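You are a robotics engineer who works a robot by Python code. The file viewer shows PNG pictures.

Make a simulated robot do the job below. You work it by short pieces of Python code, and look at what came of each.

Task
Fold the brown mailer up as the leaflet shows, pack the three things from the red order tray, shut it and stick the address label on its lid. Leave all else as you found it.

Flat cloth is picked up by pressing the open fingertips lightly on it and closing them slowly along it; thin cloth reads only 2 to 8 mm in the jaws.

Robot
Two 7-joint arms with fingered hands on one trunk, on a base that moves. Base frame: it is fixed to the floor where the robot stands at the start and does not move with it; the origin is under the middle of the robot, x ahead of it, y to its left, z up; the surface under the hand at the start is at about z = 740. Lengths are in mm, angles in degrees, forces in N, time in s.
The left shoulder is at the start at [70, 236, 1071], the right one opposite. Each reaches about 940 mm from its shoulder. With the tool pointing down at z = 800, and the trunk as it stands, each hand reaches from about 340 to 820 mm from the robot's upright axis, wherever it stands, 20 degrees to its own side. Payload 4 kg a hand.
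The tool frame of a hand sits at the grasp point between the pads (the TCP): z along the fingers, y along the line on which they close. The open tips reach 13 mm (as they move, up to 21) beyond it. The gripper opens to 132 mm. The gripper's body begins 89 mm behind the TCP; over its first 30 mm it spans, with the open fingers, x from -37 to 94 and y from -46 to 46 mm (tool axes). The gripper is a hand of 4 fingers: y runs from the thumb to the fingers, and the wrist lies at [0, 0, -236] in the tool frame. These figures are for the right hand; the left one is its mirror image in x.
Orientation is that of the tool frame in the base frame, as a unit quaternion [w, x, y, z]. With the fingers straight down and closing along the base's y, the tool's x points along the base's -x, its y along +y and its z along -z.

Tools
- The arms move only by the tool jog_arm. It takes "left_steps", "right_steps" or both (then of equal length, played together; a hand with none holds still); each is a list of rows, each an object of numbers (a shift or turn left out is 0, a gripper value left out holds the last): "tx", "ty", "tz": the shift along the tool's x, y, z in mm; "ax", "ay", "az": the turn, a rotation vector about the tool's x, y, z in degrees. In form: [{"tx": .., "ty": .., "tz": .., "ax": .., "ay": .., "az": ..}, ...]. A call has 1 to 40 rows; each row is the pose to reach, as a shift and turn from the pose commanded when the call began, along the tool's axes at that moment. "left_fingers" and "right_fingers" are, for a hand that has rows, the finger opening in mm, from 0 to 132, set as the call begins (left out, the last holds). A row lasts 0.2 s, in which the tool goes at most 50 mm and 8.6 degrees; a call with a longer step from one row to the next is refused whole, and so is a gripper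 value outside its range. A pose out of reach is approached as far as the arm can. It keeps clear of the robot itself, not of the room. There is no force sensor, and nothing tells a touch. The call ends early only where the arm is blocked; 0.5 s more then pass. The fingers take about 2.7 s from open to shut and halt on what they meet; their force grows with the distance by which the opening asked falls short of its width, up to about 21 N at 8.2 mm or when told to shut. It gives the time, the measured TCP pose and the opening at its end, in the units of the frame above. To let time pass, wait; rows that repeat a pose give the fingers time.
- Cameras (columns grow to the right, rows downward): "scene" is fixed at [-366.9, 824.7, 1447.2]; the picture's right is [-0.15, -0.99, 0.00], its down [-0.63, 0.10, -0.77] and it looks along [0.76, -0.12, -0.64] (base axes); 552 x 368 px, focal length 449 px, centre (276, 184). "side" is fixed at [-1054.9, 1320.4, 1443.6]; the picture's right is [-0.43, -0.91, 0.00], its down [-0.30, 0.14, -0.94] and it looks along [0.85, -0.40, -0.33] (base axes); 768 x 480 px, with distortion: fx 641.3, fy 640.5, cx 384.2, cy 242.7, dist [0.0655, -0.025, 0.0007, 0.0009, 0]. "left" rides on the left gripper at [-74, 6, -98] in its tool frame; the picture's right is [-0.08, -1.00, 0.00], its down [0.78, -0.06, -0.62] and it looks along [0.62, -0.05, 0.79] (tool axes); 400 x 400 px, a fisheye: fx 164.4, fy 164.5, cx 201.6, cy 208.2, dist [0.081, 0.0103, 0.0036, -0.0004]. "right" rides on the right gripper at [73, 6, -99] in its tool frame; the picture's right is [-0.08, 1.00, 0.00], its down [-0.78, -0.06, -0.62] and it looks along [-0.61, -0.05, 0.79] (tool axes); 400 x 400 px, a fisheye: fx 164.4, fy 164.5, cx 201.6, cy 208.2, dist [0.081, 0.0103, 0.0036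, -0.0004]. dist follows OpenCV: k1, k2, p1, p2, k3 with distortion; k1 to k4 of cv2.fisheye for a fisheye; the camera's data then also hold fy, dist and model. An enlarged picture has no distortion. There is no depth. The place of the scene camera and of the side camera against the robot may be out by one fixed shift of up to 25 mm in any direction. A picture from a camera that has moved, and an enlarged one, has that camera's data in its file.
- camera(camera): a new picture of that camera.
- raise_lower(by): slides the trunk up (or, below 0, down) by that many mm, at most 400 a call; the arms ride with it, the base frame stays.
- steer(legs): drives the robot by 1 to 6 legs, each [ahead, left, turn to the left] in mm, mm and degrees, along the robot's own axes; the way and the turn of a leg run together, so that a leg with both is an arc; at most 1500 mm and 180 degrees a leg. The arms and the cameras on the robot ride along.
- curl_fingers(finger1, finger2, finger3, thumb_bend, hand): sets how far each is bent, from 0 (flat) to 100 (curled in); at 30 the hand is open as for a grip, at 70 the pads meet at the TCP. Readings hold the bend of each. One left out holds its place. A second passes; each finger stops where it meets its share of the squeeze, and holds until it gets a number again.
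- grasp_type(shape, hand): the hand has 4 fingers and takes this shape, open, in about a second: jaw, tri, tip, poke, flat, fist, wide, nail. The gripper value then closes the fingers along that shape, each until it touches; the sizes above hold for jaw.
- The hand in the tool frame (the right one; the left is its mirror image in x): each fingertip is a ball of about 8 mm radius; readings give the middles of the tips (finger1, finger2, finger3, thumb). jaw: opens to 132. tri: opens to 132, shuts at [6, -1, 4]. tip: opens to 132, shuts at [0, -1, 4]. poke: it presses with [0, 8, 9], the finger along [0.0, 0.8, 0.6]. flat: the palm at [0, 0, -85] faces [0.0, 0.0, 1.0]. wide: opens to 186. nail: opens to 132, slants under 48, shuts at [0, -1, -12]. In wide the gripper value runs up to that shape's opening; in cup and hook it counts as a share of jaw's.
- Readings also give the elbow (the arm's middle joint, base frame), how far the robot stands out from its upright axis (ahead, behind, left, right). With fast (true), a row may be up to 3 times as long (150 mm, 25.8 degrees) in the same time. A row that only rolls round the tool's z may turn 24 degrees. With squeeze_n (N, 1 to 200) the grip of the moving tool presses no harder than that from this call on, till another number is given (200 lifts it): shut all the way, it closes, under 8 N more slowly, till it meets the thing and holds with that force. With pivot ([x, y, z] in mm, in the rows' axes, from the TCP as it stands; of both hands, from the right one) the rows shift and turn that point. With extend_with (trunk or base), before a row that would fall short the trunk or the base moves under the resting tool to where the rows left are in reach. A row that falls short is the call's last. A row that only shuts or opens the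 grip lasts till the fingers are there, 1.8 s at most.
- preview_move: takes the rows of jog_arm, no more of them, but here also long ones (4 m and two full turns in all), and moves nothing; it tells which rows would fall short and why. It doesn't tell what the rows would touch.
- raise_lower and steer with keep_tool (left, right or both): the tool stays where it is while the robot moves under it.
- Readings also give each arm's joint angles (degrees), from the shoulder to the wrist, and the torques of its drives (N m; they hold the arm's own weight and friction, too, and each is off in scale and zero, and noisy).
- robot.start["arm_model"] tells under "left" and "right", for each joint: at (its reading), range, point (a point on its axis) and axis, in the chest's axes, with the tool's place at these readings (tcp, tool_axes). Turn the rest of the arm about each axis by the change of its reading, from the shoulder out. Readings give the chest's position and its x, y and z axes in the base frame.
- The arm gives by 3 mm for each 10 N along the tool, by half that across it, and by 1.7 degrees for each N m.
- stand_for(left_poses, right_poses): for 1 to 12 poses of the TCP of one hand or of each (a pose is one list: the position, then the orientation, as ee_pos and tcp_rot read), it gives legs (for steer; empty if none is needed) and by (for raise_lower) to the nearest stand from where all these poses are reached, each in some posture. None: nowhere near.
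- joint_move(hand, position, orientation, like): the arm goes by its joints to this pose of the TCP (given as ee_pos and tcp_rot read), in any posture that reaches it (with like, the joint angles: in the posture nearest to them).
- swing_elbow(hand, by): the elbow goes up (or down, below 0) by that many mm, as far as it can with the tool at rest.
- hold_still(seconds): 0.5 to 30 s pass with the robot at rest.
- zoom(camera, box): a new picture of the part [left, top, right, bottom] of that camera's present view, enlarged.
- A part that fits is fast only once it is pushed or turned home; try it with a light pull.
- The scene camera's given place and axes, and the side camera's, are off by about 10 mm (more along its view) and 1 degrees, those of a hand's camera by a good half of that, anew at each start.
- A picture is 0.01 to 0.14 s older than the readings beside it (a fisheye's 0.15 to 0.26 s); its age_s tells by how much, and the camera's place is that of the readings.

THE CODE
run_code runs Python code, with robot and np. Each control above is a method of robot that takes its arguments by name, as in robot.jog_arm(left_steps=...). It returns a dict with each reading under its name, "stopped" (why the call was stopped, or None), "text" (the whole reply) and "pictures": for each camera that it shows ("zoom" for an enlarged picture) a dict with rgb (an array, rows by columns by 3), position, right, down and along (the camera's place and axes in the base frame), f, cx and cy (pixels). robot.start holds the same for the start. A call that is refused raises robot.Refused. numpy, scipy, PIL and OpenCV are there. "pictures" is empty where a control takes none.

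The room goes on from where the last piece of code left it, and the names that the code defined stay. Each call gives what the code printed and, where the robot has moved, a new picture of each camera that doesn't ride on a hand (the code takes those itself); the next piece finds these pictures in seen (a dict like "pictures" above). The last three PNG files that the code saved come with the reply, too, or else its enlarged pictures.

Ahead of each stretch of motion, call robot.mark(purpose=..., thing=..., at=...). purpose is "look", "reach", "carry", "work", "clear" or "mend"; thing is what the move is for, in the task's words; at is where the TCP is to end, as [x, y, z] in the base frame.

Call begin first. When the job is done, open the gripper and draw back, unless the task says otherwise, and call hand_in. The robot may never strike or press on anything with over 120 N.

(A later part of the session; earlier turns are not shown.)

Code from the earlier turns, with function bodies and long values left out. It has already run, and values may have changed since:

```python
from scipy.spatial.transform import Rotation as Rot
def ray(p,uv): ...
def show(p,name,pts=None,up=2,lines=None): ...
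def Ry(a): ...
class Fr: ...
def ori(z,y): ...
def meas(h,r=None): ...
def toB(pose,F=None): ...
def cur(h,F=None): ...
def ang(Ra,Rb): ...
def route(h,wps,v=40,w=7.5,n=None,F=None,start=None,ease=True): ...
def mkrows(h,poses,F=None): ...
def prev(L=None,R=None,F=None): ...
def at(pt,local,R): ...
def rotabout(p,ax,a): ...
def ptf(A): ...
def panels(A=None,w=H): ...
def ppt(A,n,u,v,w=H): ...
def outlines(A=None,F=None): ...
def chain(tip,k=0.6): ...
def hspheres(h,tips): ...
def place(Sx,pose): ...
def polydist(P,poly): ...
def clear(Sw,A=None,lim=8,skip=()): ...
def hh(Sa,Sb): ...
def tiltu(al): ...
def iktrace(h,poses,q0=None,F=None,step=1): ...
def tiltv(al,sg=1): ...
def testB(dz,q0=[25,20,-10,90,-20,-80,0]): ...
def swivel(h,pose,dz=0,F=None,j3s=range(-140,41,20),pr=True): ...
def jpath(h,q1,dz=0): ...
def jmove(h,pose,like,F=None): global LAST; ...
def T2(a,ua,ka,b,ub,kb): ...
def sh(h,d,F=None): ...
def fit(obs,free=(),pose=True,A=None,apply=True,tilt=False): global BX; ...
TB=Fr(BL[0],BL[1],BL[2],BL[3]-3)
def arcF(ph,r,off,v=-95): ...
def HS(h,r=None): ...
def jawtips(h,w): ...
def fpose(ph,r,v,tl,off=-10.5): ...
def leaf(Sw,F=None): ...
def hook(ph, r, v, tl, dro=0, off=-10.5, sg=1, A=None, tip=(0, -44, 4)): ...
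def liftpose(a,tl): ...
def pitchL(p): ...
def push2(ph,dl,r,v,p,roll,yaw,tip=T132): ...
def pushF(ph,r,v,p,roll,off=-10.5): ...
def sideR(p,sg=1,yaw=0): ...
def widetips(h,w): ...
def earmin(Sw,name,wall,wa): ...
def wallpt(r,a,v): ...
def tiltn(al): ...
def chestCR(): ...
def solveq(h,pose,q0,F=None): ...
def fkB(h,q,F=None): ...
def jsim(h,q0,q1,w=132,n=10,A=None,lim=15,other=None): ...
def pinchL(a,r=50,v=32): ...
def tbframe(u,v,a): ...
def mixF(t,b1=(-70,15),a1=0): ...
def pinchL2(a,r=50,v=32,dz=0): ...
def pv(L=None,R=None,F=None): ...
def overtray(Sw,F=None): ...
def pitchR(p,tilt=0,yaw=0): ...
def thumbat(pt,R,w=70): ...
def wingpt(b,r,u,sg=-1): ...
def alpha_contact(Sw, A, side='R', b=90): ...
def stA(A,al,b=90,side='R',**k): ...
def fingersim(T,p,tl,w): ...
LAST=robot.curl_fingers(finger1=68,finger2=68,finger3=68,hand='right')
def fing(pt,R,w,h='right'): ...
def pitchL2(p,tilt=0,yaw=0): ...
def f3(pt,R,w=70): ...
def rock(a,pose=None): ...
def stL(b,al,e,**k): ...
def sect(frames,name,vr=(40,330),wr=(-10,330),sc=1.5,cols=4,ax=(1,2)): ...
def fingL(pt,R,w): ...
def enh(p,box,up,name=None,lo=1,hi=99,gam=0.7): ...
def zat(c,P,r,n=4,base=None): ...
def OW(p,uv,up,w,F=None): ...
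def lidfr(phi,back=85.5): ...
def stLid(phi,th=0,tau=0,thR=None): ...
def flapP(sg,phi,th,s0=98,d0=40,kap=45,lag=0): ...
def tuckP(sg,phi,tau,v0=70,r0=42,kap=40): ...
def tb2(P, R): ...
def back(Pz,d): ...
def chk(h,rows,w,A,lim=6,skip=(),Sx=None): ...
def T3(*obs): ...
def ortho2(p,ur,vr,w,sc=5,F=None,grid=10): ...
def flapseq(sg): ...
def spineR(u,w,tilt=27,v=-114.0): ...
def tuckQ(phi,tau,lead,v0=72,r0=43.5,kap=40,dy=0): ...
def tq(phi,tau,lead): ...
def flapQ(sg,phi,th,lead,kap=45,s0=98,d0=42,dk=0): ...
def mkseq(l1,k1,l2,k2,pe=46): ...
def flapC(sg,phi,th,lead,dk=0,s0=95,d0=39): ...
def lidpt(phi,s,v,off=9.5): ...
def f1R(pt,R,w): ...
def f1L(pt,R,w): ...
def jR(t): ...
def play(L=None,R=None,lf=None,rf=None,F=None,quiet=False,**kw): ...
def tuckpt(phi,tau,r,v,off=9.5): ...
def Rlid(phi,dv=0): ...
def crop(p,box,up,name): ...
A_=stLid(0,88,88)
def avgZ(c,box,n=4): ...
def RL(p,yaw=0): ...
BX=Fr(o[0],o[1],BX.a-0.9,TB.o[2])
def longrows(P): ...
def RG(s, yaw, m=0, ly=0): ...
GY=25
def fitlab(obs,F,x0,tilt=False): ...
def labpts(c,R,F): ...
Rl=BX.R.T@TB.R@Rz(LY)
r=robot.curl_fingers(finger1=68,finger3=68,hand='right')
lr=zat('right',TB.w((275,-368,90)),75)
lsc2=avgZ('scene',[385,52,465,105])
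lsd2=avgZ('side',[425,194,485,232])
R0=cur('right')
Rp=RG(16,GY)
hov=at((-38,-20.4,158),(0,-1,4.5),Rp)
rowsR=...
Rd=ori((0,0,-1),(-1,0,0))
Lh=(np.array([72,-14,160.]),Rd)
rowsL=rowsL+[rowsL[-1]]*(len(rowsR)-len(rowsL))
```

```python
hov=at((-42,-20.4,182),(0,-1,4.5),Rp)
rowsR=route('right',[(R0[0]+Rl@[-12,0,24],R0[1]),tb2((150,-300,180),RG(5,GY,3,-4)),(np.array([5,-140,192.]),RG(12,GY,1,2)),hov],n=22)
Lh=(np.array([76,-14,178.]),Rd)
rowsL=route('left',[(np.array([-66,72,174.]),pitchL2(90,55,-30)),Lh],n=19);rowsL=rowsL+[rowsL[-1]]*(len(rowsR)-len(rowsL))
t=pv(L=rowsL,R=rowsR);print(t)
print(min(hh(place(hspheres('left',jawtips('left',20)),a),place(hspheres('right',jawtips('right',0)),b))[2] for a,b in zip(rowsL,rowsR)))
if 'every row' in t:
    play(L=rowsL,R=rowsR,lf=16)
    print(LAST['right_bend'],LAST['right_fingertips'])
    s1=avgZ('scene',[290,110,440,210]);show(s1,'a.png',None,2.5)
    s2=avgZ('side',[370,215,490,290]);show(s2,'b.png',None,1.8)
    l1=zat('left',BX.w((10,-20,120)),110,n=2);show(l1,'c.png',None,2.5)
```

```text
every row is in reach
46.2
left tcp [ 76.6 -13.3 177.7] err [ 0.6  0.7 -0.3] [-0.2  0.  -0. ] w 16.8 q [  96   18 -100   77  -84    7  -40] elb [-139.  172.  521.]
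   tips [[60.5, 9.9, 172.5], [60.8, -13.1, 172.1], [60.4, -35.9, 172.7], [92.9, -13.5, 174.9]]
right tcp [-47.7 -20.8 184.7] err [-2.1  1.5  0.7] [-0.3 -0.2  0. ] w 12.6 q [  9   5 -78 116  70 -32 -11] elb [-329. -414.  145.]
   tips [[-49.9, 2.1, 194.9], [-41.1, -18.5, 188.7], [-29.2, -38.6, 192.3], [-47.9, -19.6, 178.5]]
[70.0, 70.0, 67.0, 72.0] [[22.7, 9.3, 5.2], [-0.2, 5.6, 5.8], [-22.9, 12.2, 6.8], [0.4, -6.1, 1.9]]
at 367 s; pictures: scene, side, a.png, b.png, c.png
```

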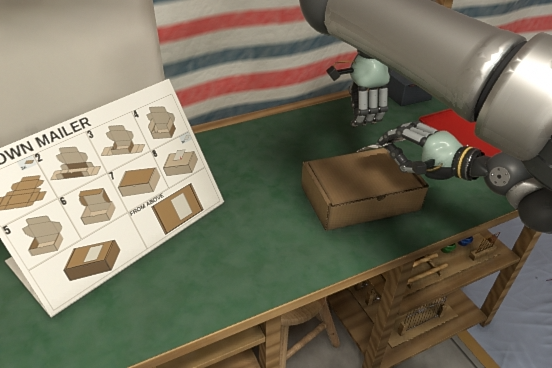

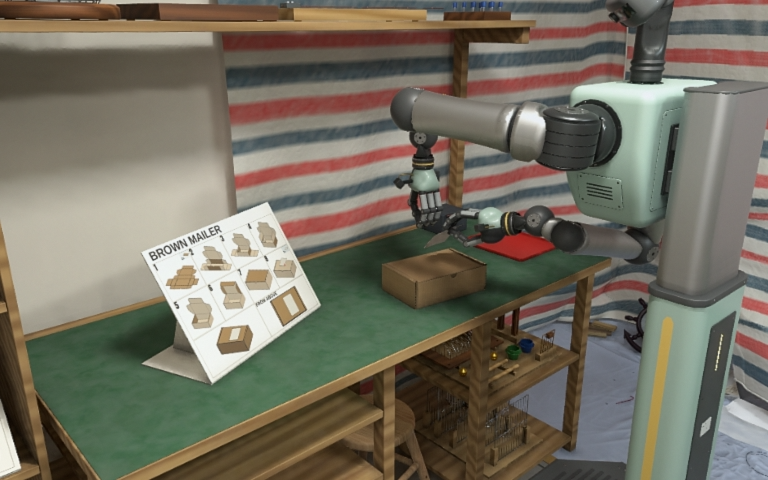

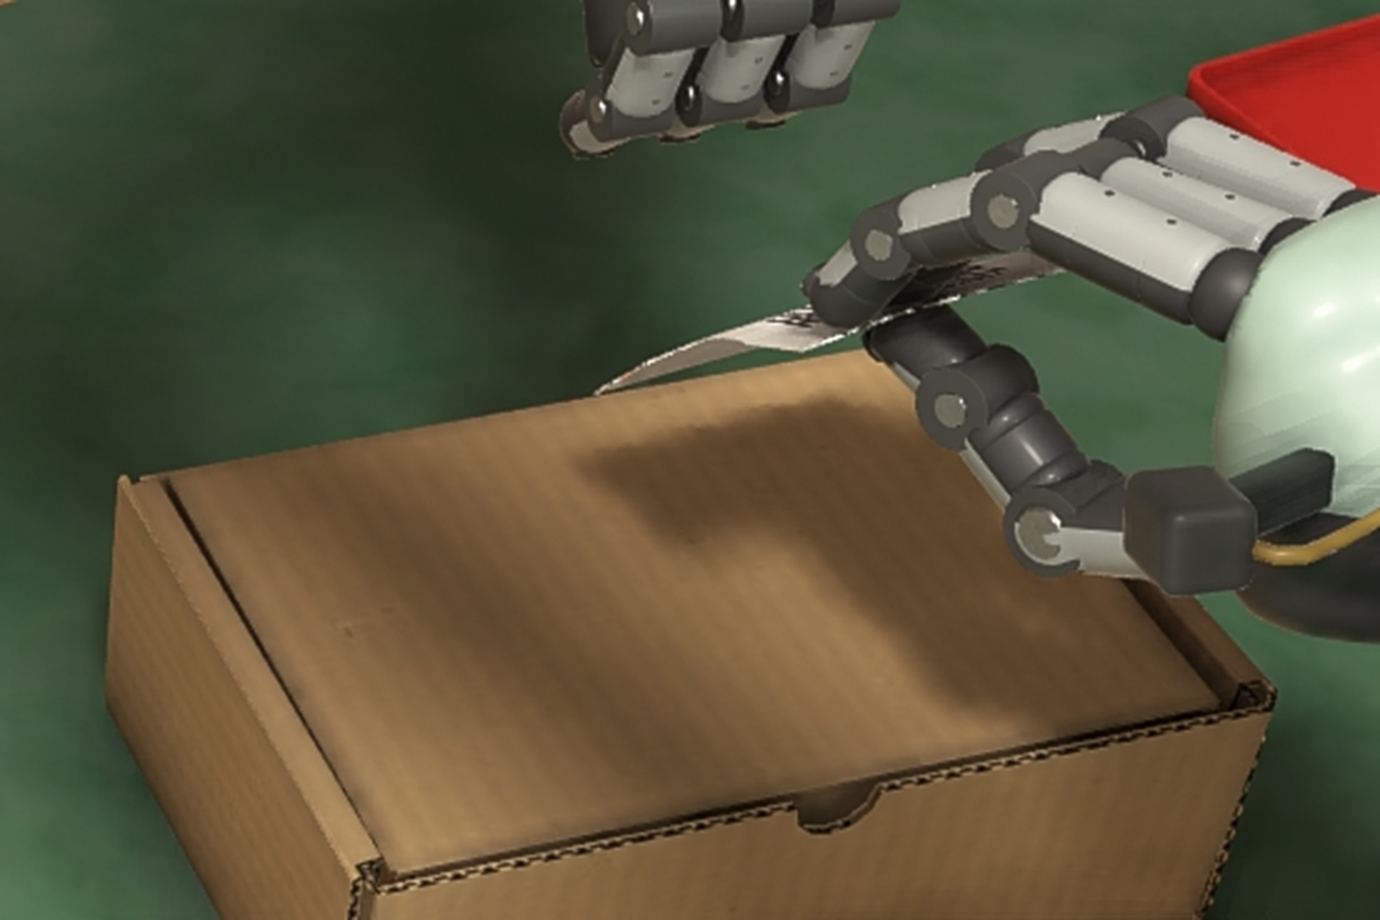

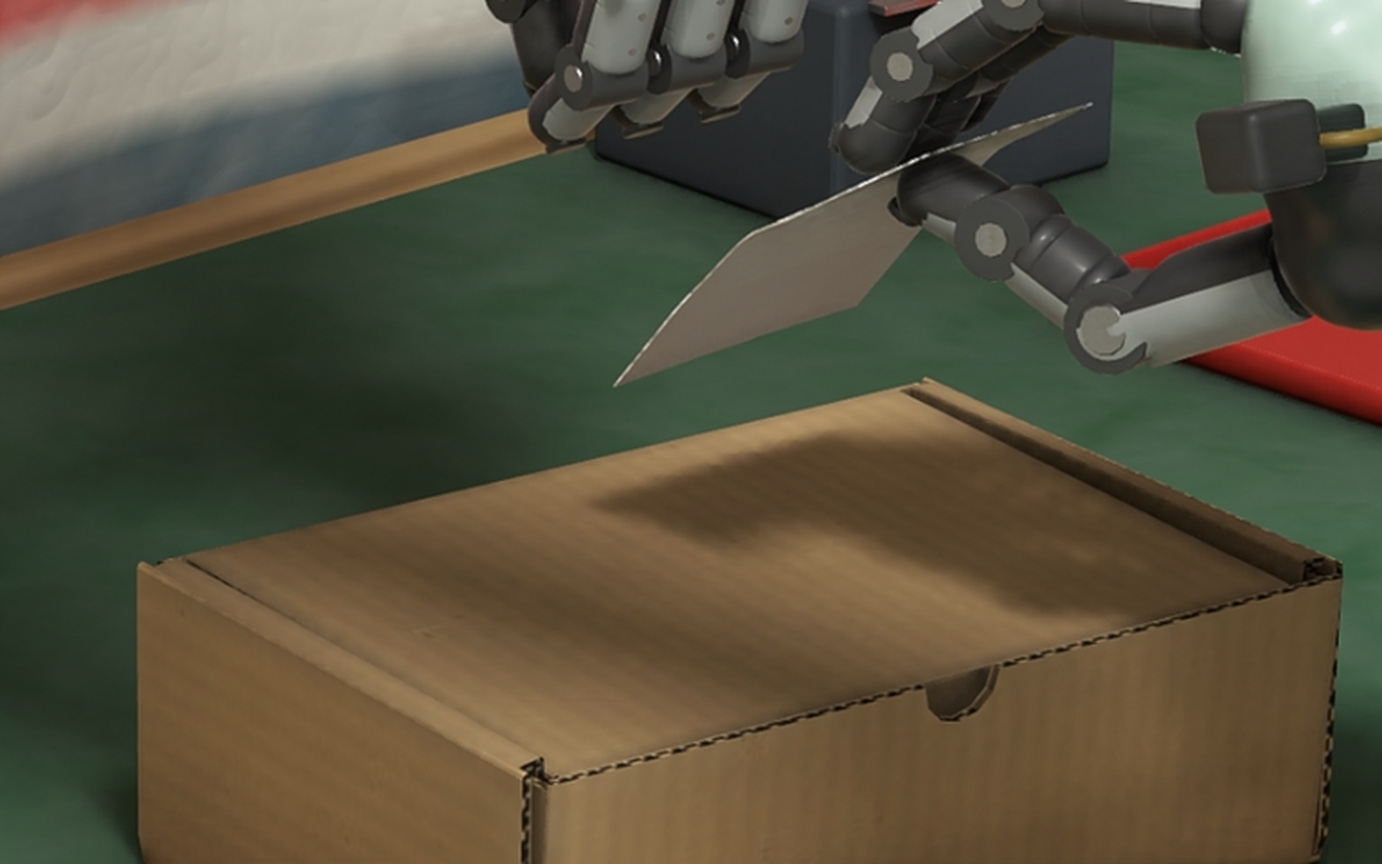

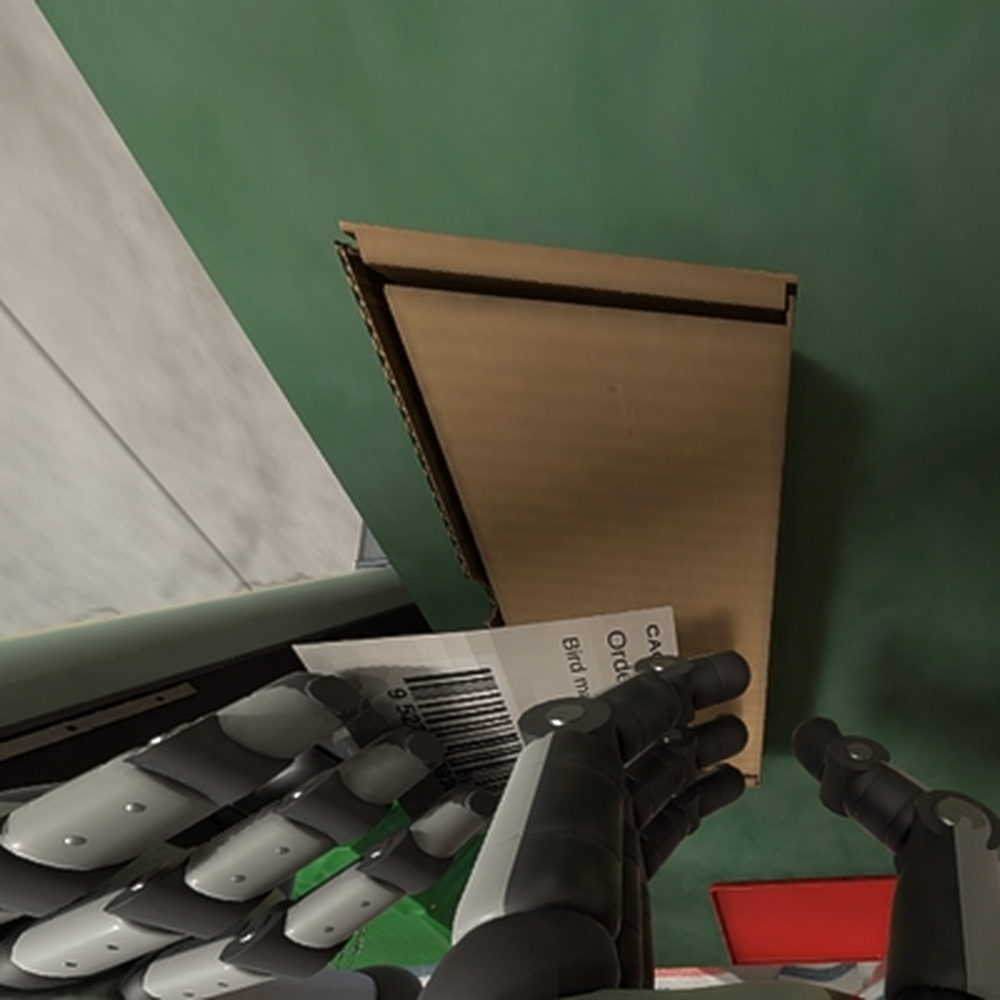

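```python
r1=zat('right',BX.w((0,-20,150)),100,n=2);show(r1,'a.png',None,2.5)
def TBx(*o):
    X,r=T3(*o);return BX.b(TB.w(X)).round(1),r
print('FL',TBx((s1,(595,393),2.5),(s2,(614,386),1.8),(l1,(671,606),2.5)))
print('NL',TBx((s1,(805,350),2.5),(s2,(860,184),1.8),(l1,(293,645),2.5)))
print('NL',TBx((s1,(805,350),2.5),(l1,(293,645),2.5)))
for n,uv,w in [('BL top',(797,276),76),('FL top',(340,221),76),('lid BL',(786,324),76),('lid FL',(384,286),70)]: print(n,OW(l1,uv,2.5,w,BX).round(1))
print('lid FL',TBx((s1,(397,872),2.5),(l1,(384,286),2.5)))
print('lid BL',TBx((s1,(175,480),2.5),(l1,(786,324),2.5)))
print('box FLtop',TBx((s1,(355,876),2.5),(l1,(340,221),2.5),(s2,(521,767),1.8)))
print('box BLtop',TBx((s1,(121,477),2.5),(l1,(797,276),2.5),(s2,(139,563),1.8)))
```

```text
FL (array([ 29. ,  16.2, 115.8]), array([0.7, 0.2, 0.8]))
NL (array([-56.9,  14.9, 187.7]), array([0.2, 2.4, 2.4]))
NL (array([-56.2,  15.6, 186.9]), array([1.1, 1.1]))
BL top [ 74.1 120.8  76. ]
FL top [-80.1 120.3  76. ]
lid BL [ 71.4 109.5  76. ]
lid FL [-77.3 108.7  70. ]
lid FL (array([-75.4, 107.2,  73.2]), array([0.7, 0.7]))
lid BL (array([ 70.8, 107.9,  78.4]), array([1.1, 1.1]))
box FLtop (array([-78.6, 119.2,  78.7]), array([0.8, 0.5, 0.6]))
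box BLtop (array([ 74.4, 120.1,  78.5]), array([0.3, 0.2, 0.4]))
at 367 s; pictures: a.png
```

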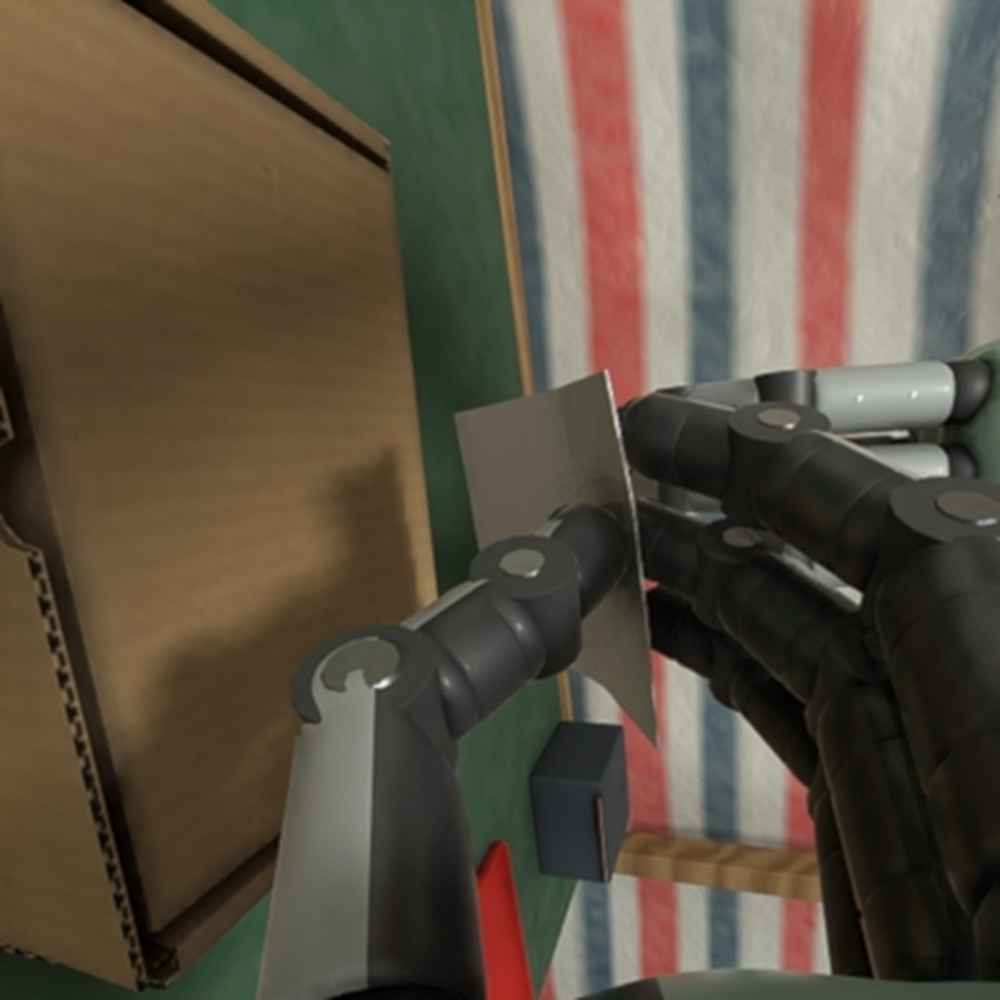

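```python
FLc=np.array([29,16.2,115.8])
o,d=ray(s2,(857/1.8-.5,305/1.8-.5))
ts_=np.linspace(1500,2100,6001);Q=np.array([BX.b(o+d*t) for t in ts_]);dd=np.linalg.norm(Q-FLc,axis=1)
for i in np.where(np.diff(np.sign(dd-75.5)))[0]: print('FR cand',Q[i].round(1))
print('NR',TBx((s2,(1092,104),1.8),(r1,(657,748),2.5)))
print('FL r',TBx((s2,(614,386),1.8),(r1,(455,414),2.5)),'NL r',TBx((s2,(860,184),1.8),(r1,(607,370),2.5)))
for n,p,uv,k in [('FRtop',s1,(1277,693),2.5),('FRtop',s2,(1340,563),1.8),('BRtop',s2,(927,378),1.8),('FLtop',s1,(355,876),2.5),('BLtop',s1,(121,477),2.5),('FLtop',s2,(521,767),1.8),('BLtop',s2,(139,563),1.8)]: print(n,OW(p,uv,k,78.5,BX).round(1))
print('lid FR',TBx((s1,(1218,706),2.5),(r1,(152,930),2.5)))
```

```text
FR cand [-34.5  -5.7 150.2]
FR cand [ 32.2 -59.  120.8]
NR (array([-54.6, -56.7, 195.4]), array([0.4, 0.4]))
FL r (array([ 29.7,  15.9, 116.7]), array([1.2, 1.2])) NL r (array([-60.8,  15.5, 190.4]), array([0., 0.]))
FRtop [ -80.5 -117.1   78.5]
FRtop [ -80.9 -115.9   78.5]
BRtop [  74.2 -115.8   78.5]
FLtop [-79.4 119.   78.5]
BLtop [ 74.7 119.8  78.5]
FLtop [-76.8 118.1  78.5]
BLtop [ 73.8 120.8  78.5]
lid FR (array([ -73.1, -107.8,   70.6]), array([0.1, 0.1]))
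at 367 s; pictures: none, as the robot has not moved
```

```python
FLw=BX.w((29.3,16.1,116.2));FRw=BX.w((32.2,-59,120.8))
o=BX.w((-2.6,1.2,0));BX=Fr(o[0],o[1],BX.a-0.3,TB.o[2])
FLb,FRb=BX.b(FLw),BX.b(FRw);mid=(FLb+FRb)/2
Pm,Rm=toB(meas('right'));pin0=Pm+Rm@[0,-0.3,3.9];print(pin0,mid,np.linalg.norm(mid-pin0))
ax=(mid-pin0)/np.linalg.norm(mid-pin0);dR=Rot.from_rotvec(ax*np.radians(4.2)).as_matrix()
R0=cur('right');R1=dR@R0[1]
tgt=np.array([57,-20.4,78.6]);pin1=tgt-(mid-pin0)
P1=at(pin1,(0,-0.3,3.9),R1);P1=(P1[0]+(R0[0]-Pm)*0.5,R1);print(P1[0],R0[0]-Pm)
rows=route('right',[(P1[0]+[-2,0,10],R1),P1],v=10)
SL=place(hspheres('left',jawtips('left',16)),cur('left'))
for b in rows:
    SR=place(hspheres('right',jawtips('right',4)),b);print(b[0].round(0),clear(SR,A_,lim=25),hh(SL,SR))
t=pv(R=rows);print(t)
if 'every row' in t:
    play(R=rows)
    s1=avgZ('scene',[320,125,440,205]);show(s1,'a.png',None,2.5)
    s2=avgZ('side',[390,225,490,288]);show(s2,'b.png',None,1.8)
    l1=zat('left',BX.w((20,-10,90)),70,n=2);show(l1,'c.png',None,2.5)
```

```text
[-41.69 -20.53 183.49] [ 33.47 -22.48 118.5 ] 99.38246385555807
[-20.51 -20.8  144.43] [ 2.08 -1.53 -0.66]
[-40. -23. 182.] {} ('f3', 'f3', 45.7)
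[-35. -22. 176.] {} ('f3', 'f3', 43.0)
[-30. -22. 169.] {} ('f3', 'f3', 41.1)
[-25. -21. 162.] {} ('f3', 'f3', 40.5)
[-23. -21. 155.] {} ('f3', 'f3', 41.1)
[-21. -21. 148.] {} ('f3', 'f3', 42.4)
[-21. -21. 144.] {'lid': ('th', 22.8), 'tuck': ('th', 22.9)} ('f3', 'f3', 43.3)
every row is in reach
left tcp [ 79.4 -14.  177.7] err [ 0.7  0.8 -0.3] [-0.2  0.  -0. ] w 16.8 q [  96   18 -100   77  -84    7  -40] elb [-138.  171.  519.]
   tips [[63.1, 9.1, 172.5], [63.6, -13.9, 172.1], [63.3, -36.7, 172.7], [95.7, -14.1, 174.9]]
right tcp [-22.2 -16.8 144.3] err [-1.7  4.  -0.1] [-0.1 -0.   0.4] w 12.6 q [  9   6 -77 107  65 -28   3] elb [-322. -420.  145.]
   tips [[-23.5, 5.5, 155.8], [-15.4, -14.9, 148.4], [-4.3, -35.6, 150.8], [-22.3, -15.2, 138.1]]
at 369 s; pictures: scene, side, a.png, b.png, c.png
```

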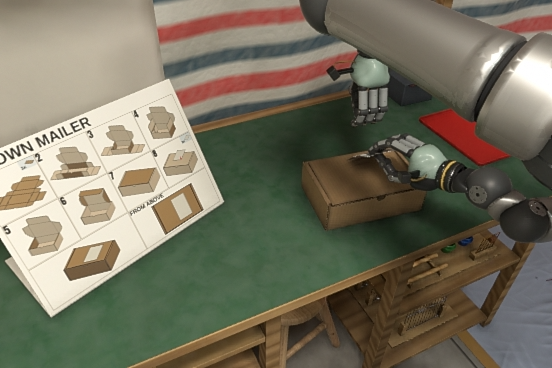

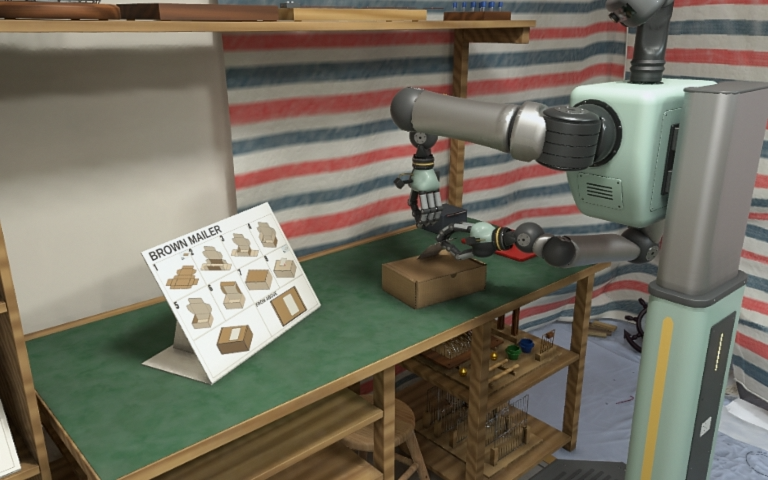

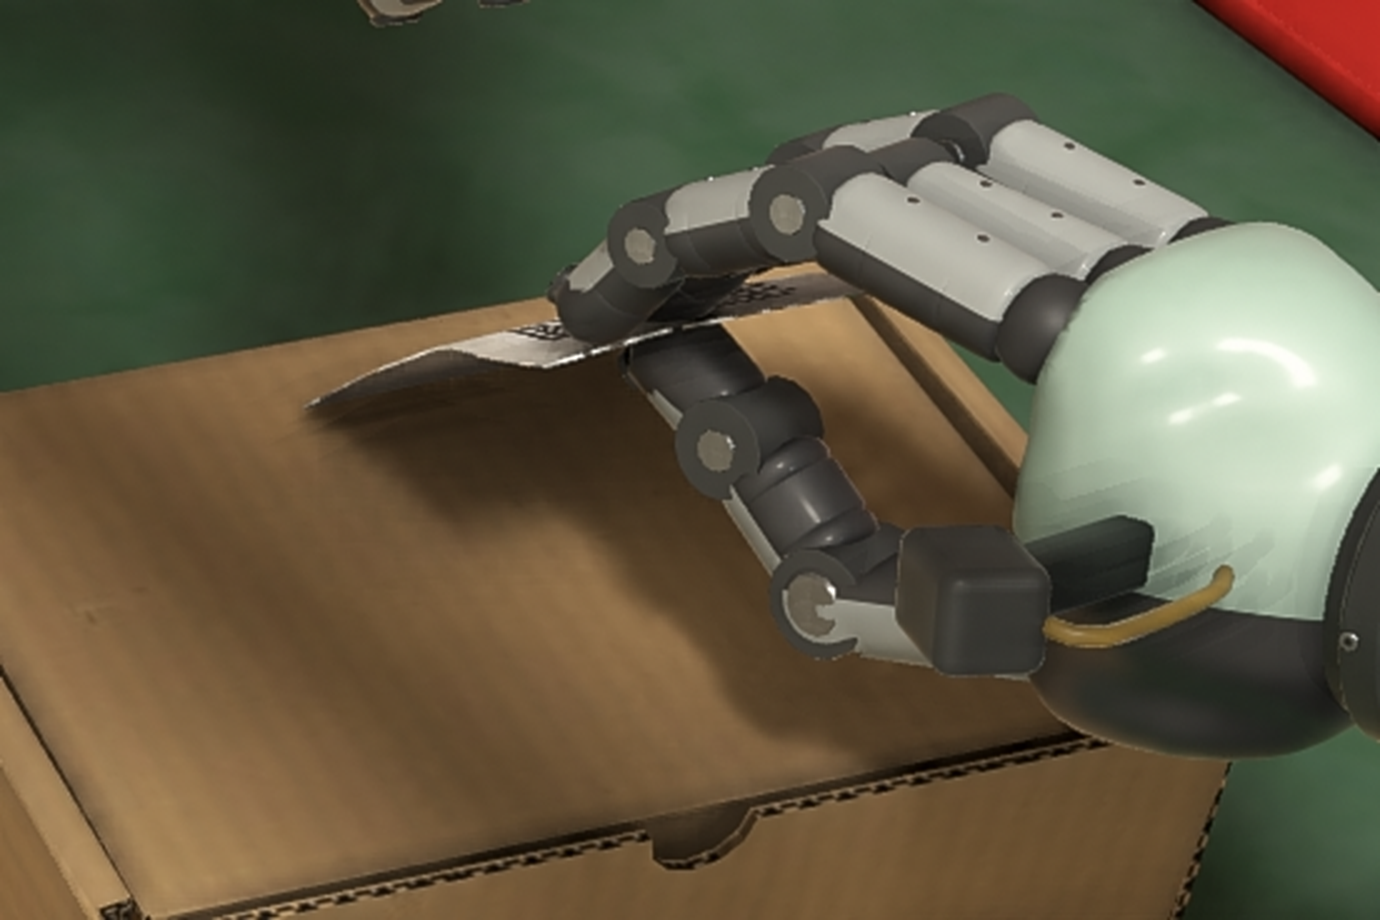

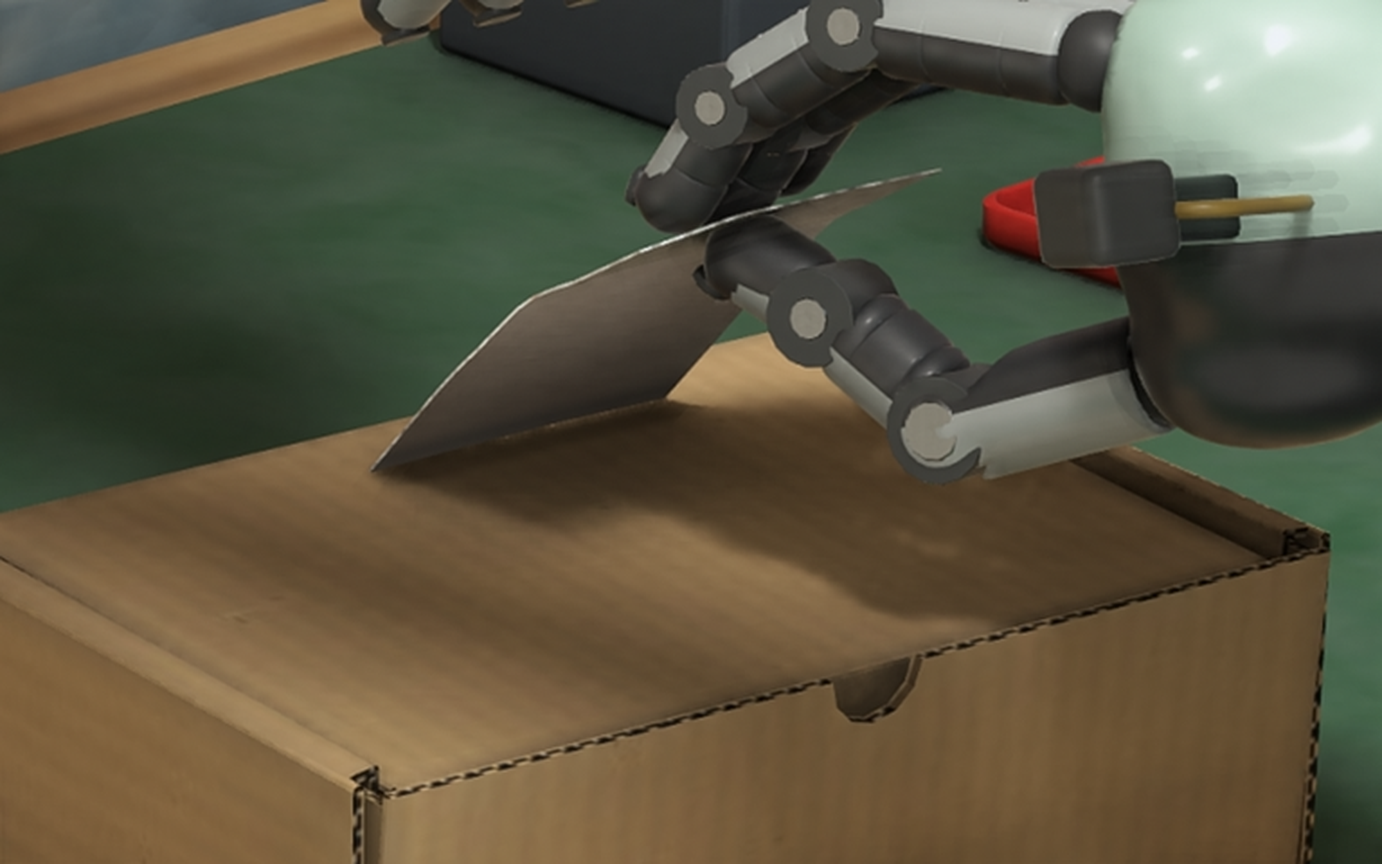

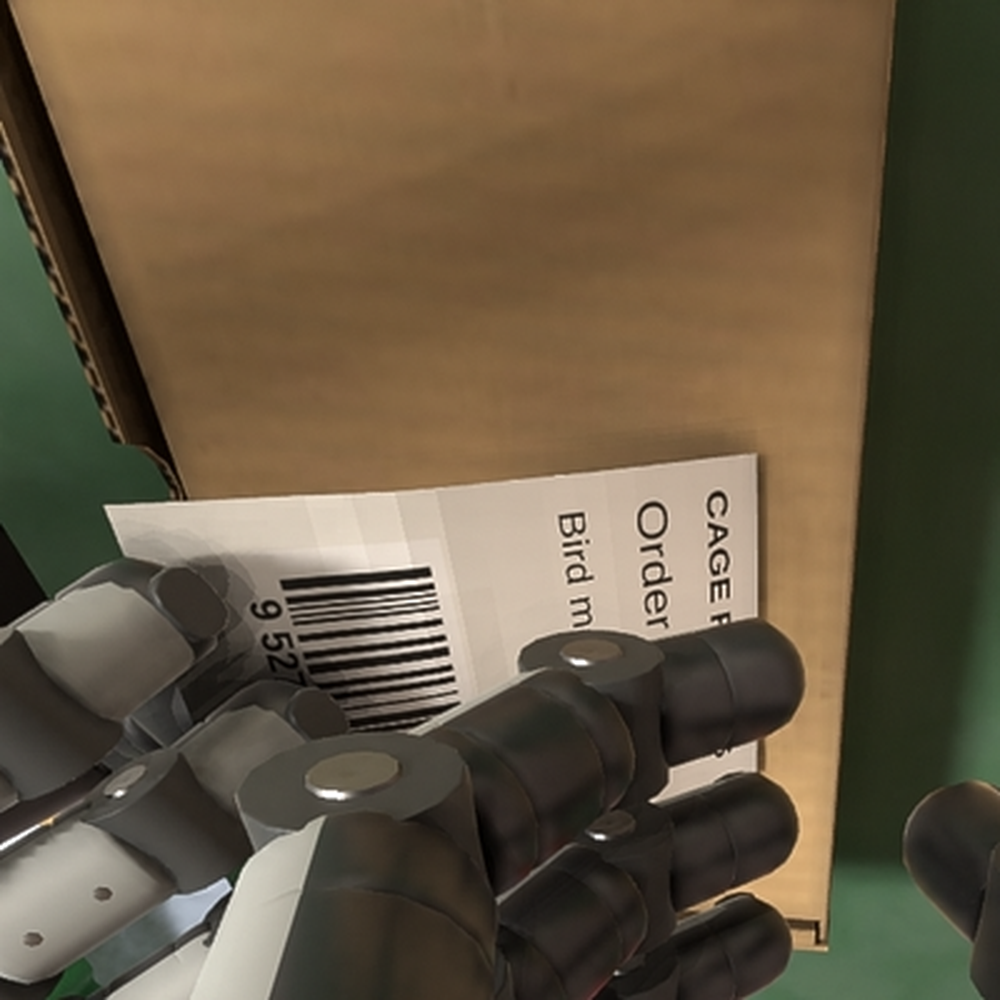

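```python
FLc,_=TBx((s1,(305,407),2.5),(s2,(371,471),1.8),(l1,(757,454),2.5));print('FL',FLc,_)
for w in (78,80,82): print(w,'FR',OW(s2,(667,399),1.8,w,BX).round(1),'FL',OW(s2,(371,471),1.8,w,BX).round(1),'edge pt',OW(l1,(757,770),2.5,w,BX).round(1),OW(l1,(757,454),2.5,w,BX).round(1))
print('NL',TBx((s1,(545,368),2.5),(l1,(104,505),2.5)))
print('lid back edge',OW(l1,(895,0),2.5,78.5,BX).round(1),OW(l1,(862,480),2.5,78.5,BX).round(1),OW(l1,(828,948),2.5,78.5,BX).round(1))
```

```text
FL [54.9 19.8 78.1] [0.7 0.3 0.6]
78 FR [ 55.5 -55.5  78. ] FL [54.3 20.2 78. ] edge pt [ 56.3 -54.7  78. ] [55.  20.4 78. ]
80 FR [ 51.2 -52.1  80. ] FL [50.  23.3 80. ] edge pt [ 56.4 -53.6  80. ] [55.2 20.8 80. ]
82 FR [ 46.9 -48.8  82. ] FL [45.7 26.4 82. ] edge pt [ 56.6 -52.5  82. ] [55.3 21.2 82. ]
NL (array([-31.5,  18.9, 150.1]), array([0.3, 0.3]))
lid back edge [76.5 89.7 78.5] [77.6 17.4 78.5] [  79.  -113.7   78.5]
at 369 s; pictures: none, as the robot has not moved
```

```python
R0=cur('right');Pm,Rm=toB(meas('right'));off=R0[0]-Pm;loc=np.array([0,-0.3,3.9]);pin0=Pm+Rm@loc
E=np.array([55.5,pin0[1],78.]);a0=np.degrees(np.arctan2(pin0[2]-E[2],E[0]-pin0[0]));c0=np.linalg.norm(pin0-E);print(pin0,a0,c0)
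wps=[]
for f in (1/3,2/3,1):
    a=np.radians(a0+(19.5-a0)*f);c=c0+(100-c0)*f;R_=Ry(9*f)@R0[1]
    P=at(E+[-c*np.cos(a),0,c*np.sin(a)],loc,R_);wps.append((P[0]+off*[0.5,1,0],R_))
rowsR=route('right',wps,n=8)
Lp=(np.array([48+16.3,-17.5,77.7+13+12]),Rd)
rowsL=route('left',[(np.array([74,-16,135.]),Rd),Lp],n=9)
rowsR=rowsR+[rowsR[-1]]*(len(rowsL)-len(rowsR))
Ash=dict(A_)
for a,b in zip(rowsL,rowsR):
    SL=place(hspheres('left',jawtips('left',16)),a);SR=place(hspheres('right',jawtips('right',0)),b)
    print(a[0].round(0),b[0].round(0),clear(SR,A_,lim=15),hh(SL,SR))
t=pv(L=rowsL,R=rowsR);print(t)
```

```text
[-18.81 -15.16 143.18] 41.252416225746046 98.84717403968085
[ 79. -15. 174.] [-22. -21. 143.] {} ('f3', 'f3', 44.7)
[ 78. -15. 165.] [-26. -21. 139.] {} ('f3', 'f3', 45.2)
[ 77. -15. 155.] [-30. -21. 134.] {} ('f3', 'f3', 44.9)
[ 76. -16. 145.] [-33. -21. 130.] {'front': ('th', 14.3), 'lid': ('th', 14.6), 'tuck': ('th', 14.6)} ('f3', 'f3', 44.0)
[ 74. -16. 135.] [-36. -21. 125.] {'front': ('th', 10.6), 'lid': ('th', 11.5), 'tuck': ('th', 11.5)} ('f3', 'f3', 42.8)
[ 72. -16. 125.] [-38. -21. 120.] {'front': ('th', 7.3), 'lid': ('th', 7.4), 'tuck': ('th', 7.4)} ('f3', 'f3', 40.8)
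[ 69. -17. 115.] [-40. -21. 115.] {'front': ('th', 4.0), 'lid': ('th', 4.2), 'tuck': ('th', 4.3)} ('f3', 'f3', 37.5)
[ 66. -17. 107.] [-41. -21. 113.] {'front': ('th', 2.2), 'lid': ('th', 2.3), 'tuck': ('th', 2.4)} ('f3', 'f3', 33.5)
[ 64. -18. 103.] [-41. -21. 113.] {'front': ('th', 2.2), 'lid': ('th', 2.3), 'tuck': ('th', 2.4)} ('f3', 'f3', 31.2)
every row is in reach
at 369 s; pictures: scene, side
```

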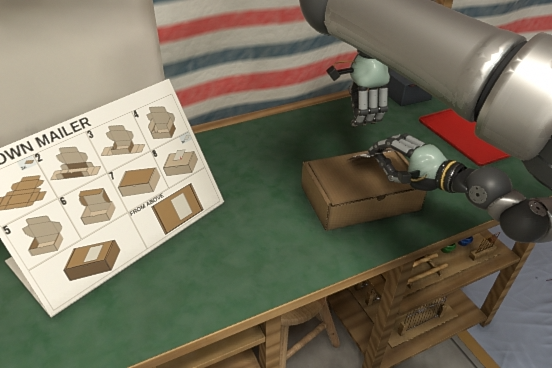

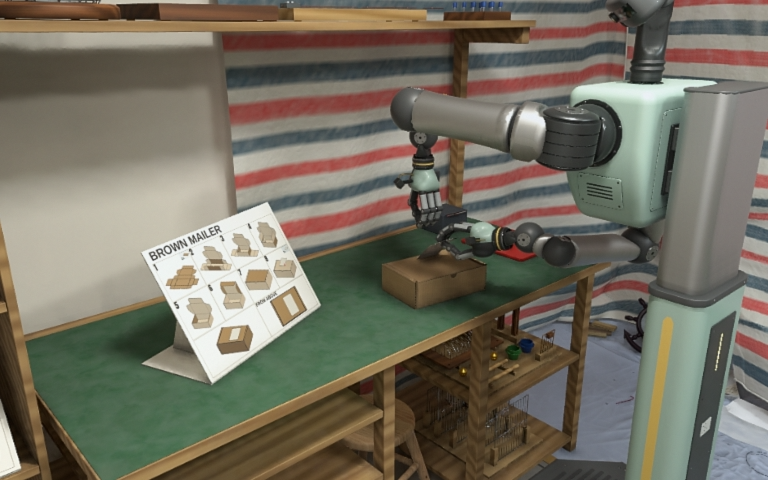

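```python
wps=[]
for f in (1/3,2/3,1):
    a=np.radians(a0+(20.5-a0)*f);c=c0+(99.8-c0)*f;R_=Ry(12*f)@R0[1]
    P=at(E+[-c*np.cos(a),0,c*np.sin(a)],loc,R_);wps.append((P[0]+off*[0.5,1,0],R_))
rowsR=route('right',wps,n=8);rowsR=rowsR+[rowsR[-1]]*(len(rowsL)-len(rowsR))
SR=place(hspheres('right',jawtips('right',0)),rowsR[-1]);print(clear(SR,A_,lim=15))
t=pv(L=rowsL,R=rowsR);print(t)
def views(pt=(10,-15,85),r=75):
    global s1,s2,l1
    s1=avgZ('scene',[320,125,440,205],3);show(s1,'a.png',None,2.5)
    s2=avgZ('side',[390,225,490,288],3);show(s2,'b.png',None,1.8)
    l1=zat('left',BX.w(pt),r,n=2);show(l1,'c.png',None,2.5)
if 'every row' in t:
    play(L=rowsL,R=rowsR);views(r=95)
```

```text
{'front': ('th', 6.3), 'lid': ('th', 5.5), 'tuck': ('th', 5.6)}
every row is in reach
left tcp [ 64.  -16.5 102. ] err [-0.3  1.  -0.7] [-0.2  0.  -0.1] w 16.8 q [  95   17 -113   81  -70    8  -35] elb [-134.  167.  512.]
   tips [[47.9, 6.7, 96.8], [48.2, -16.3, 96.4], [47.8, -39.1, 97.0], [80.3, -16.7, 99.2]]
right tcp [-42.8 -16.2 114. ] err [-2.6  4.5 -0.7] [-0.1 -0.2  0. ] w 12.6 q [  7   4 -75 108  65 -38   3] elb [-337. -413.  146.]
   tips [[-41.6, 6.0, 125.5], [-35.4, -14.5, 116.6], [-24.1, -35.3, 116.7], [-44.2, -14.7, 108.0]]
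at 371 s; pictures: scene, side, a.png, b.png, c.png
```

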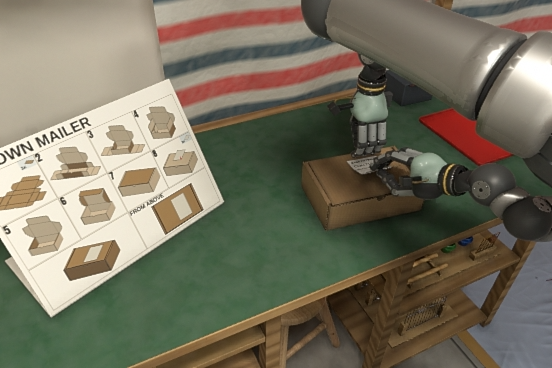

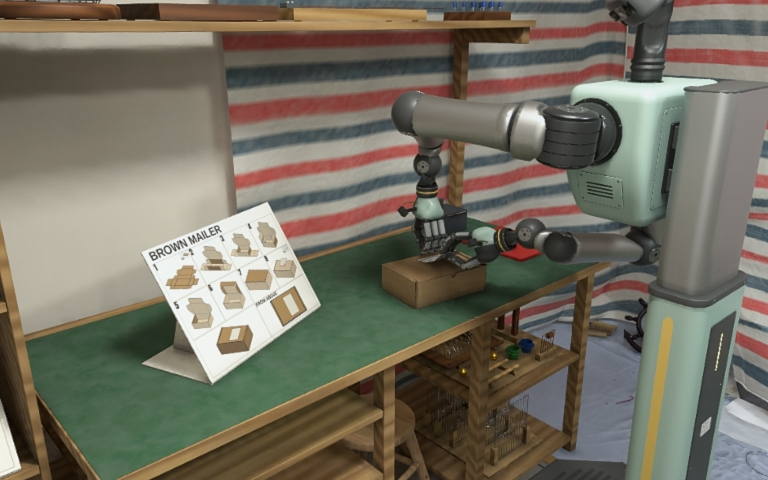

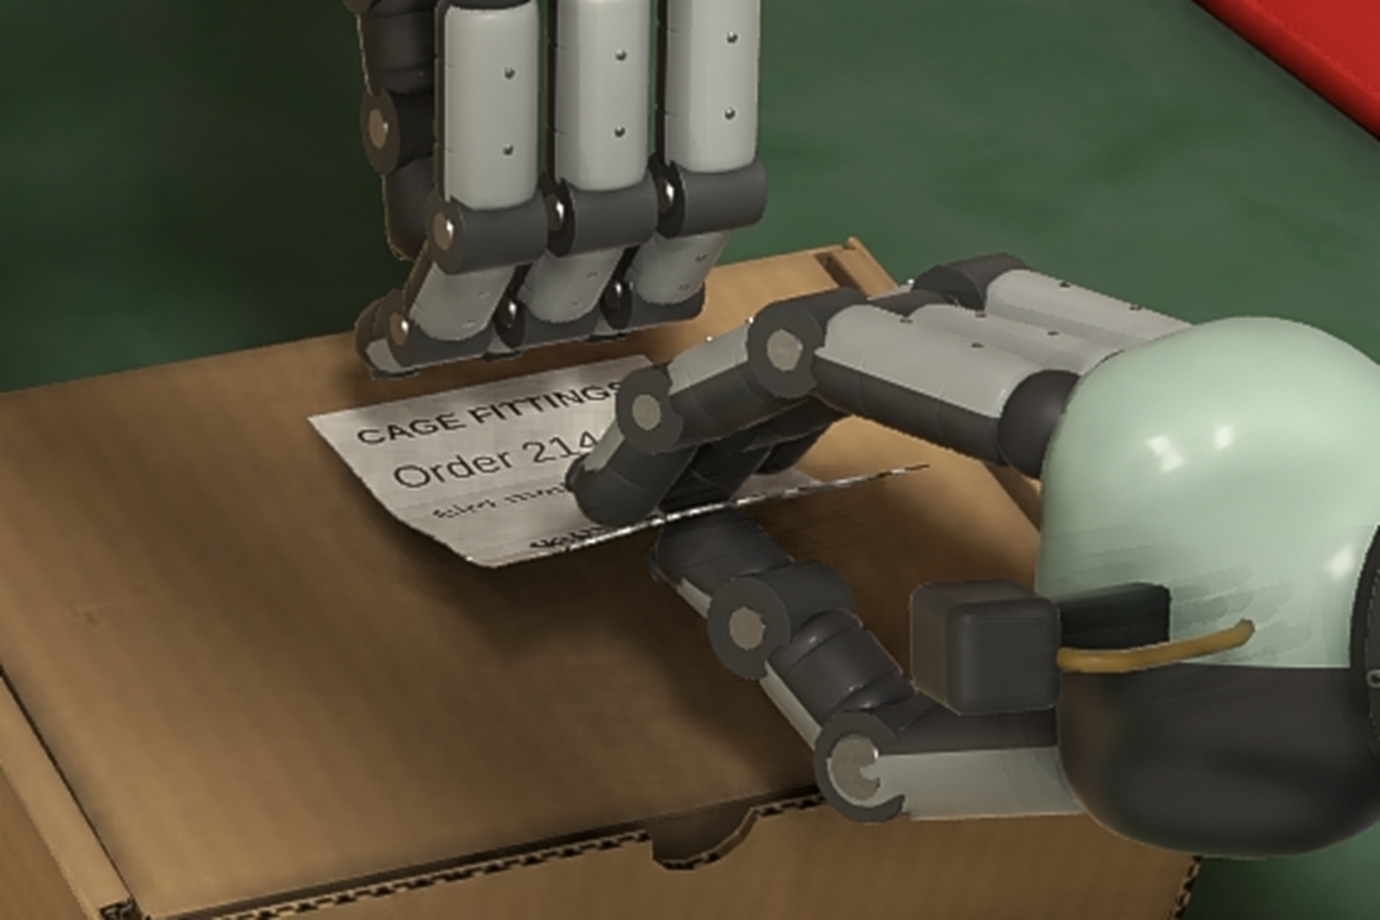

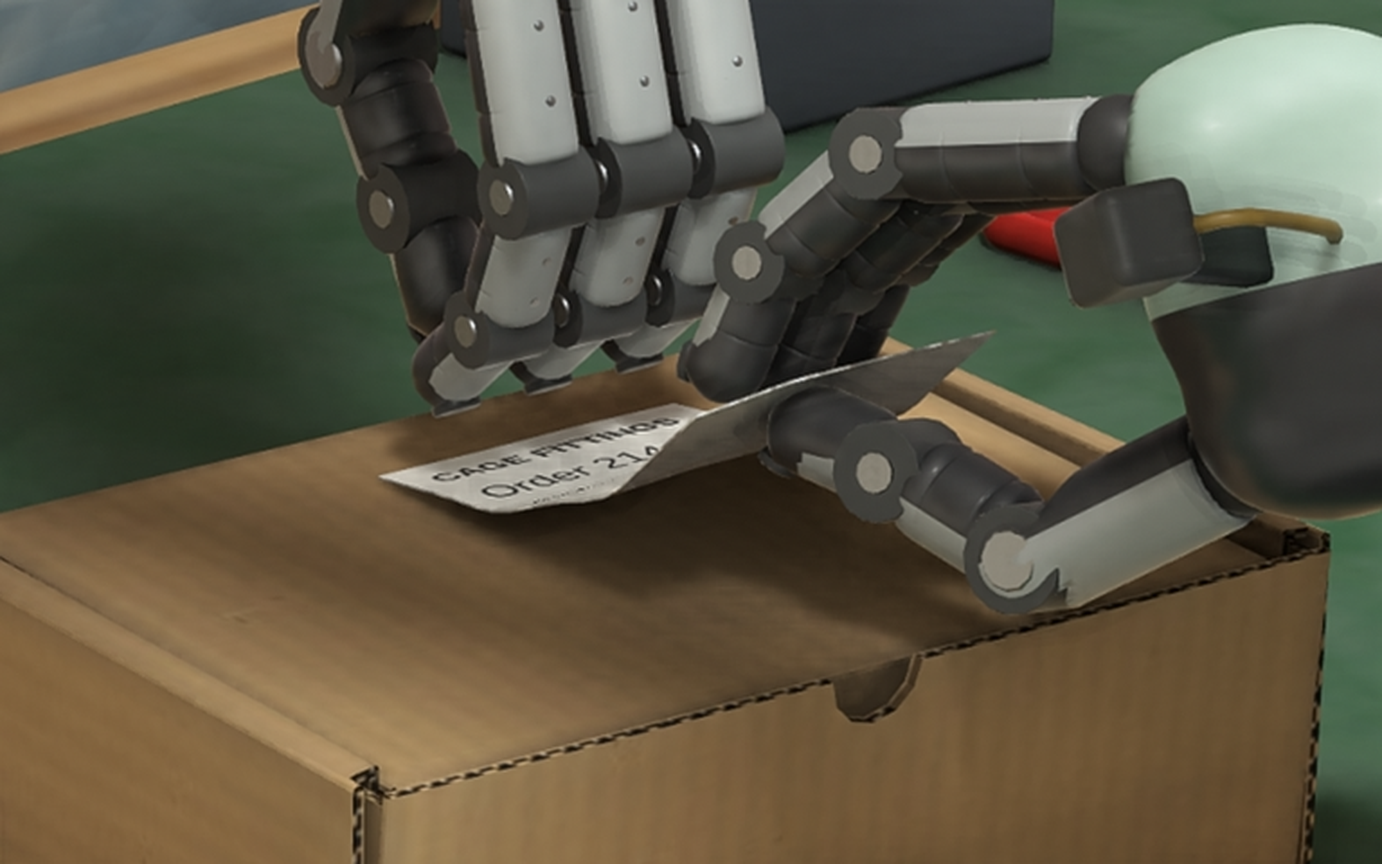

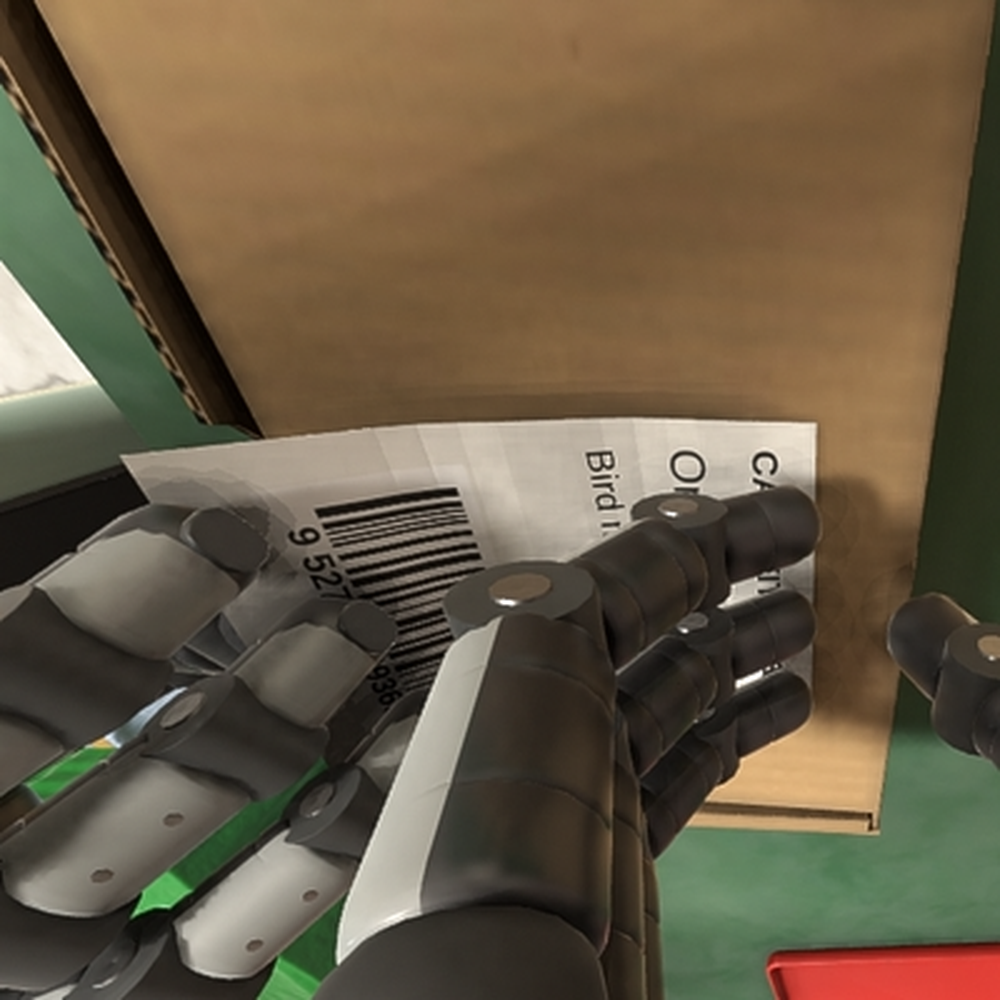

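```python
print('FL',TBx((s1,(307,417),2.5),(s2,(379,478),1.8),(l1,(817,423),2.5)))
for w in (77,78,79): print(w,'FR',OW(s1,(644,354),2.5,w,BX).round(1),OW(s2,(676,404),1.8,w,BX).round(1),'FL',OW(s1,(307,417),2.5,w,BX).round(1),OW(l1,(817,423),2.5,w,BX).round(1),OW(l1,(812,680),2.5,w,BX).round(1))
print('NL',TBx((s1,(490,568),2.5),(s2,(697,414),1.8),(l1,(120,455),2.5)),TBx((s1,(490,568),2.5),(l1,(120,455),2.5)))
print('NR',TBx((s1,(930,465),2.5),(s2,(996,331),1.8)))
```

```text
FL (array([52. , 20.2, 77.6]), array([0.5, 0.4, 0.4]))
77 FR [ 54.6 -56.8  77. ] [ 54.3 -56.9  77. ] FL [53.3 19.3 77. ] [51.9 20.4 77. ] [ 53.  -48.6  77. ]
78 FR [ 53.4 -56.   78. ] [ 52.1 -55.2  78. ] FL [52.2 20.  78. ] [52.  20.6 78. ] [ 53.1 -47.8  78. ]
79 FR [ 52.2 -55.3  79. ] [ 50.  -53.5  79. ] FL [51.  20.6 79. ] [52.  20.9 79. ] [ 53.1 -47.1  79. ]
NL (array([-47.9,  23.3, 120.5]), array([8.9, 5.1, 4.1])) (array([-45.9,  25.2, 119.6]), array([6.4, 6.4]))
NR (array([-46.1, -57.4, 123.1]), array([0.2, 0.2]))
at 371 s; pictures: none, as the robot has not moved
```

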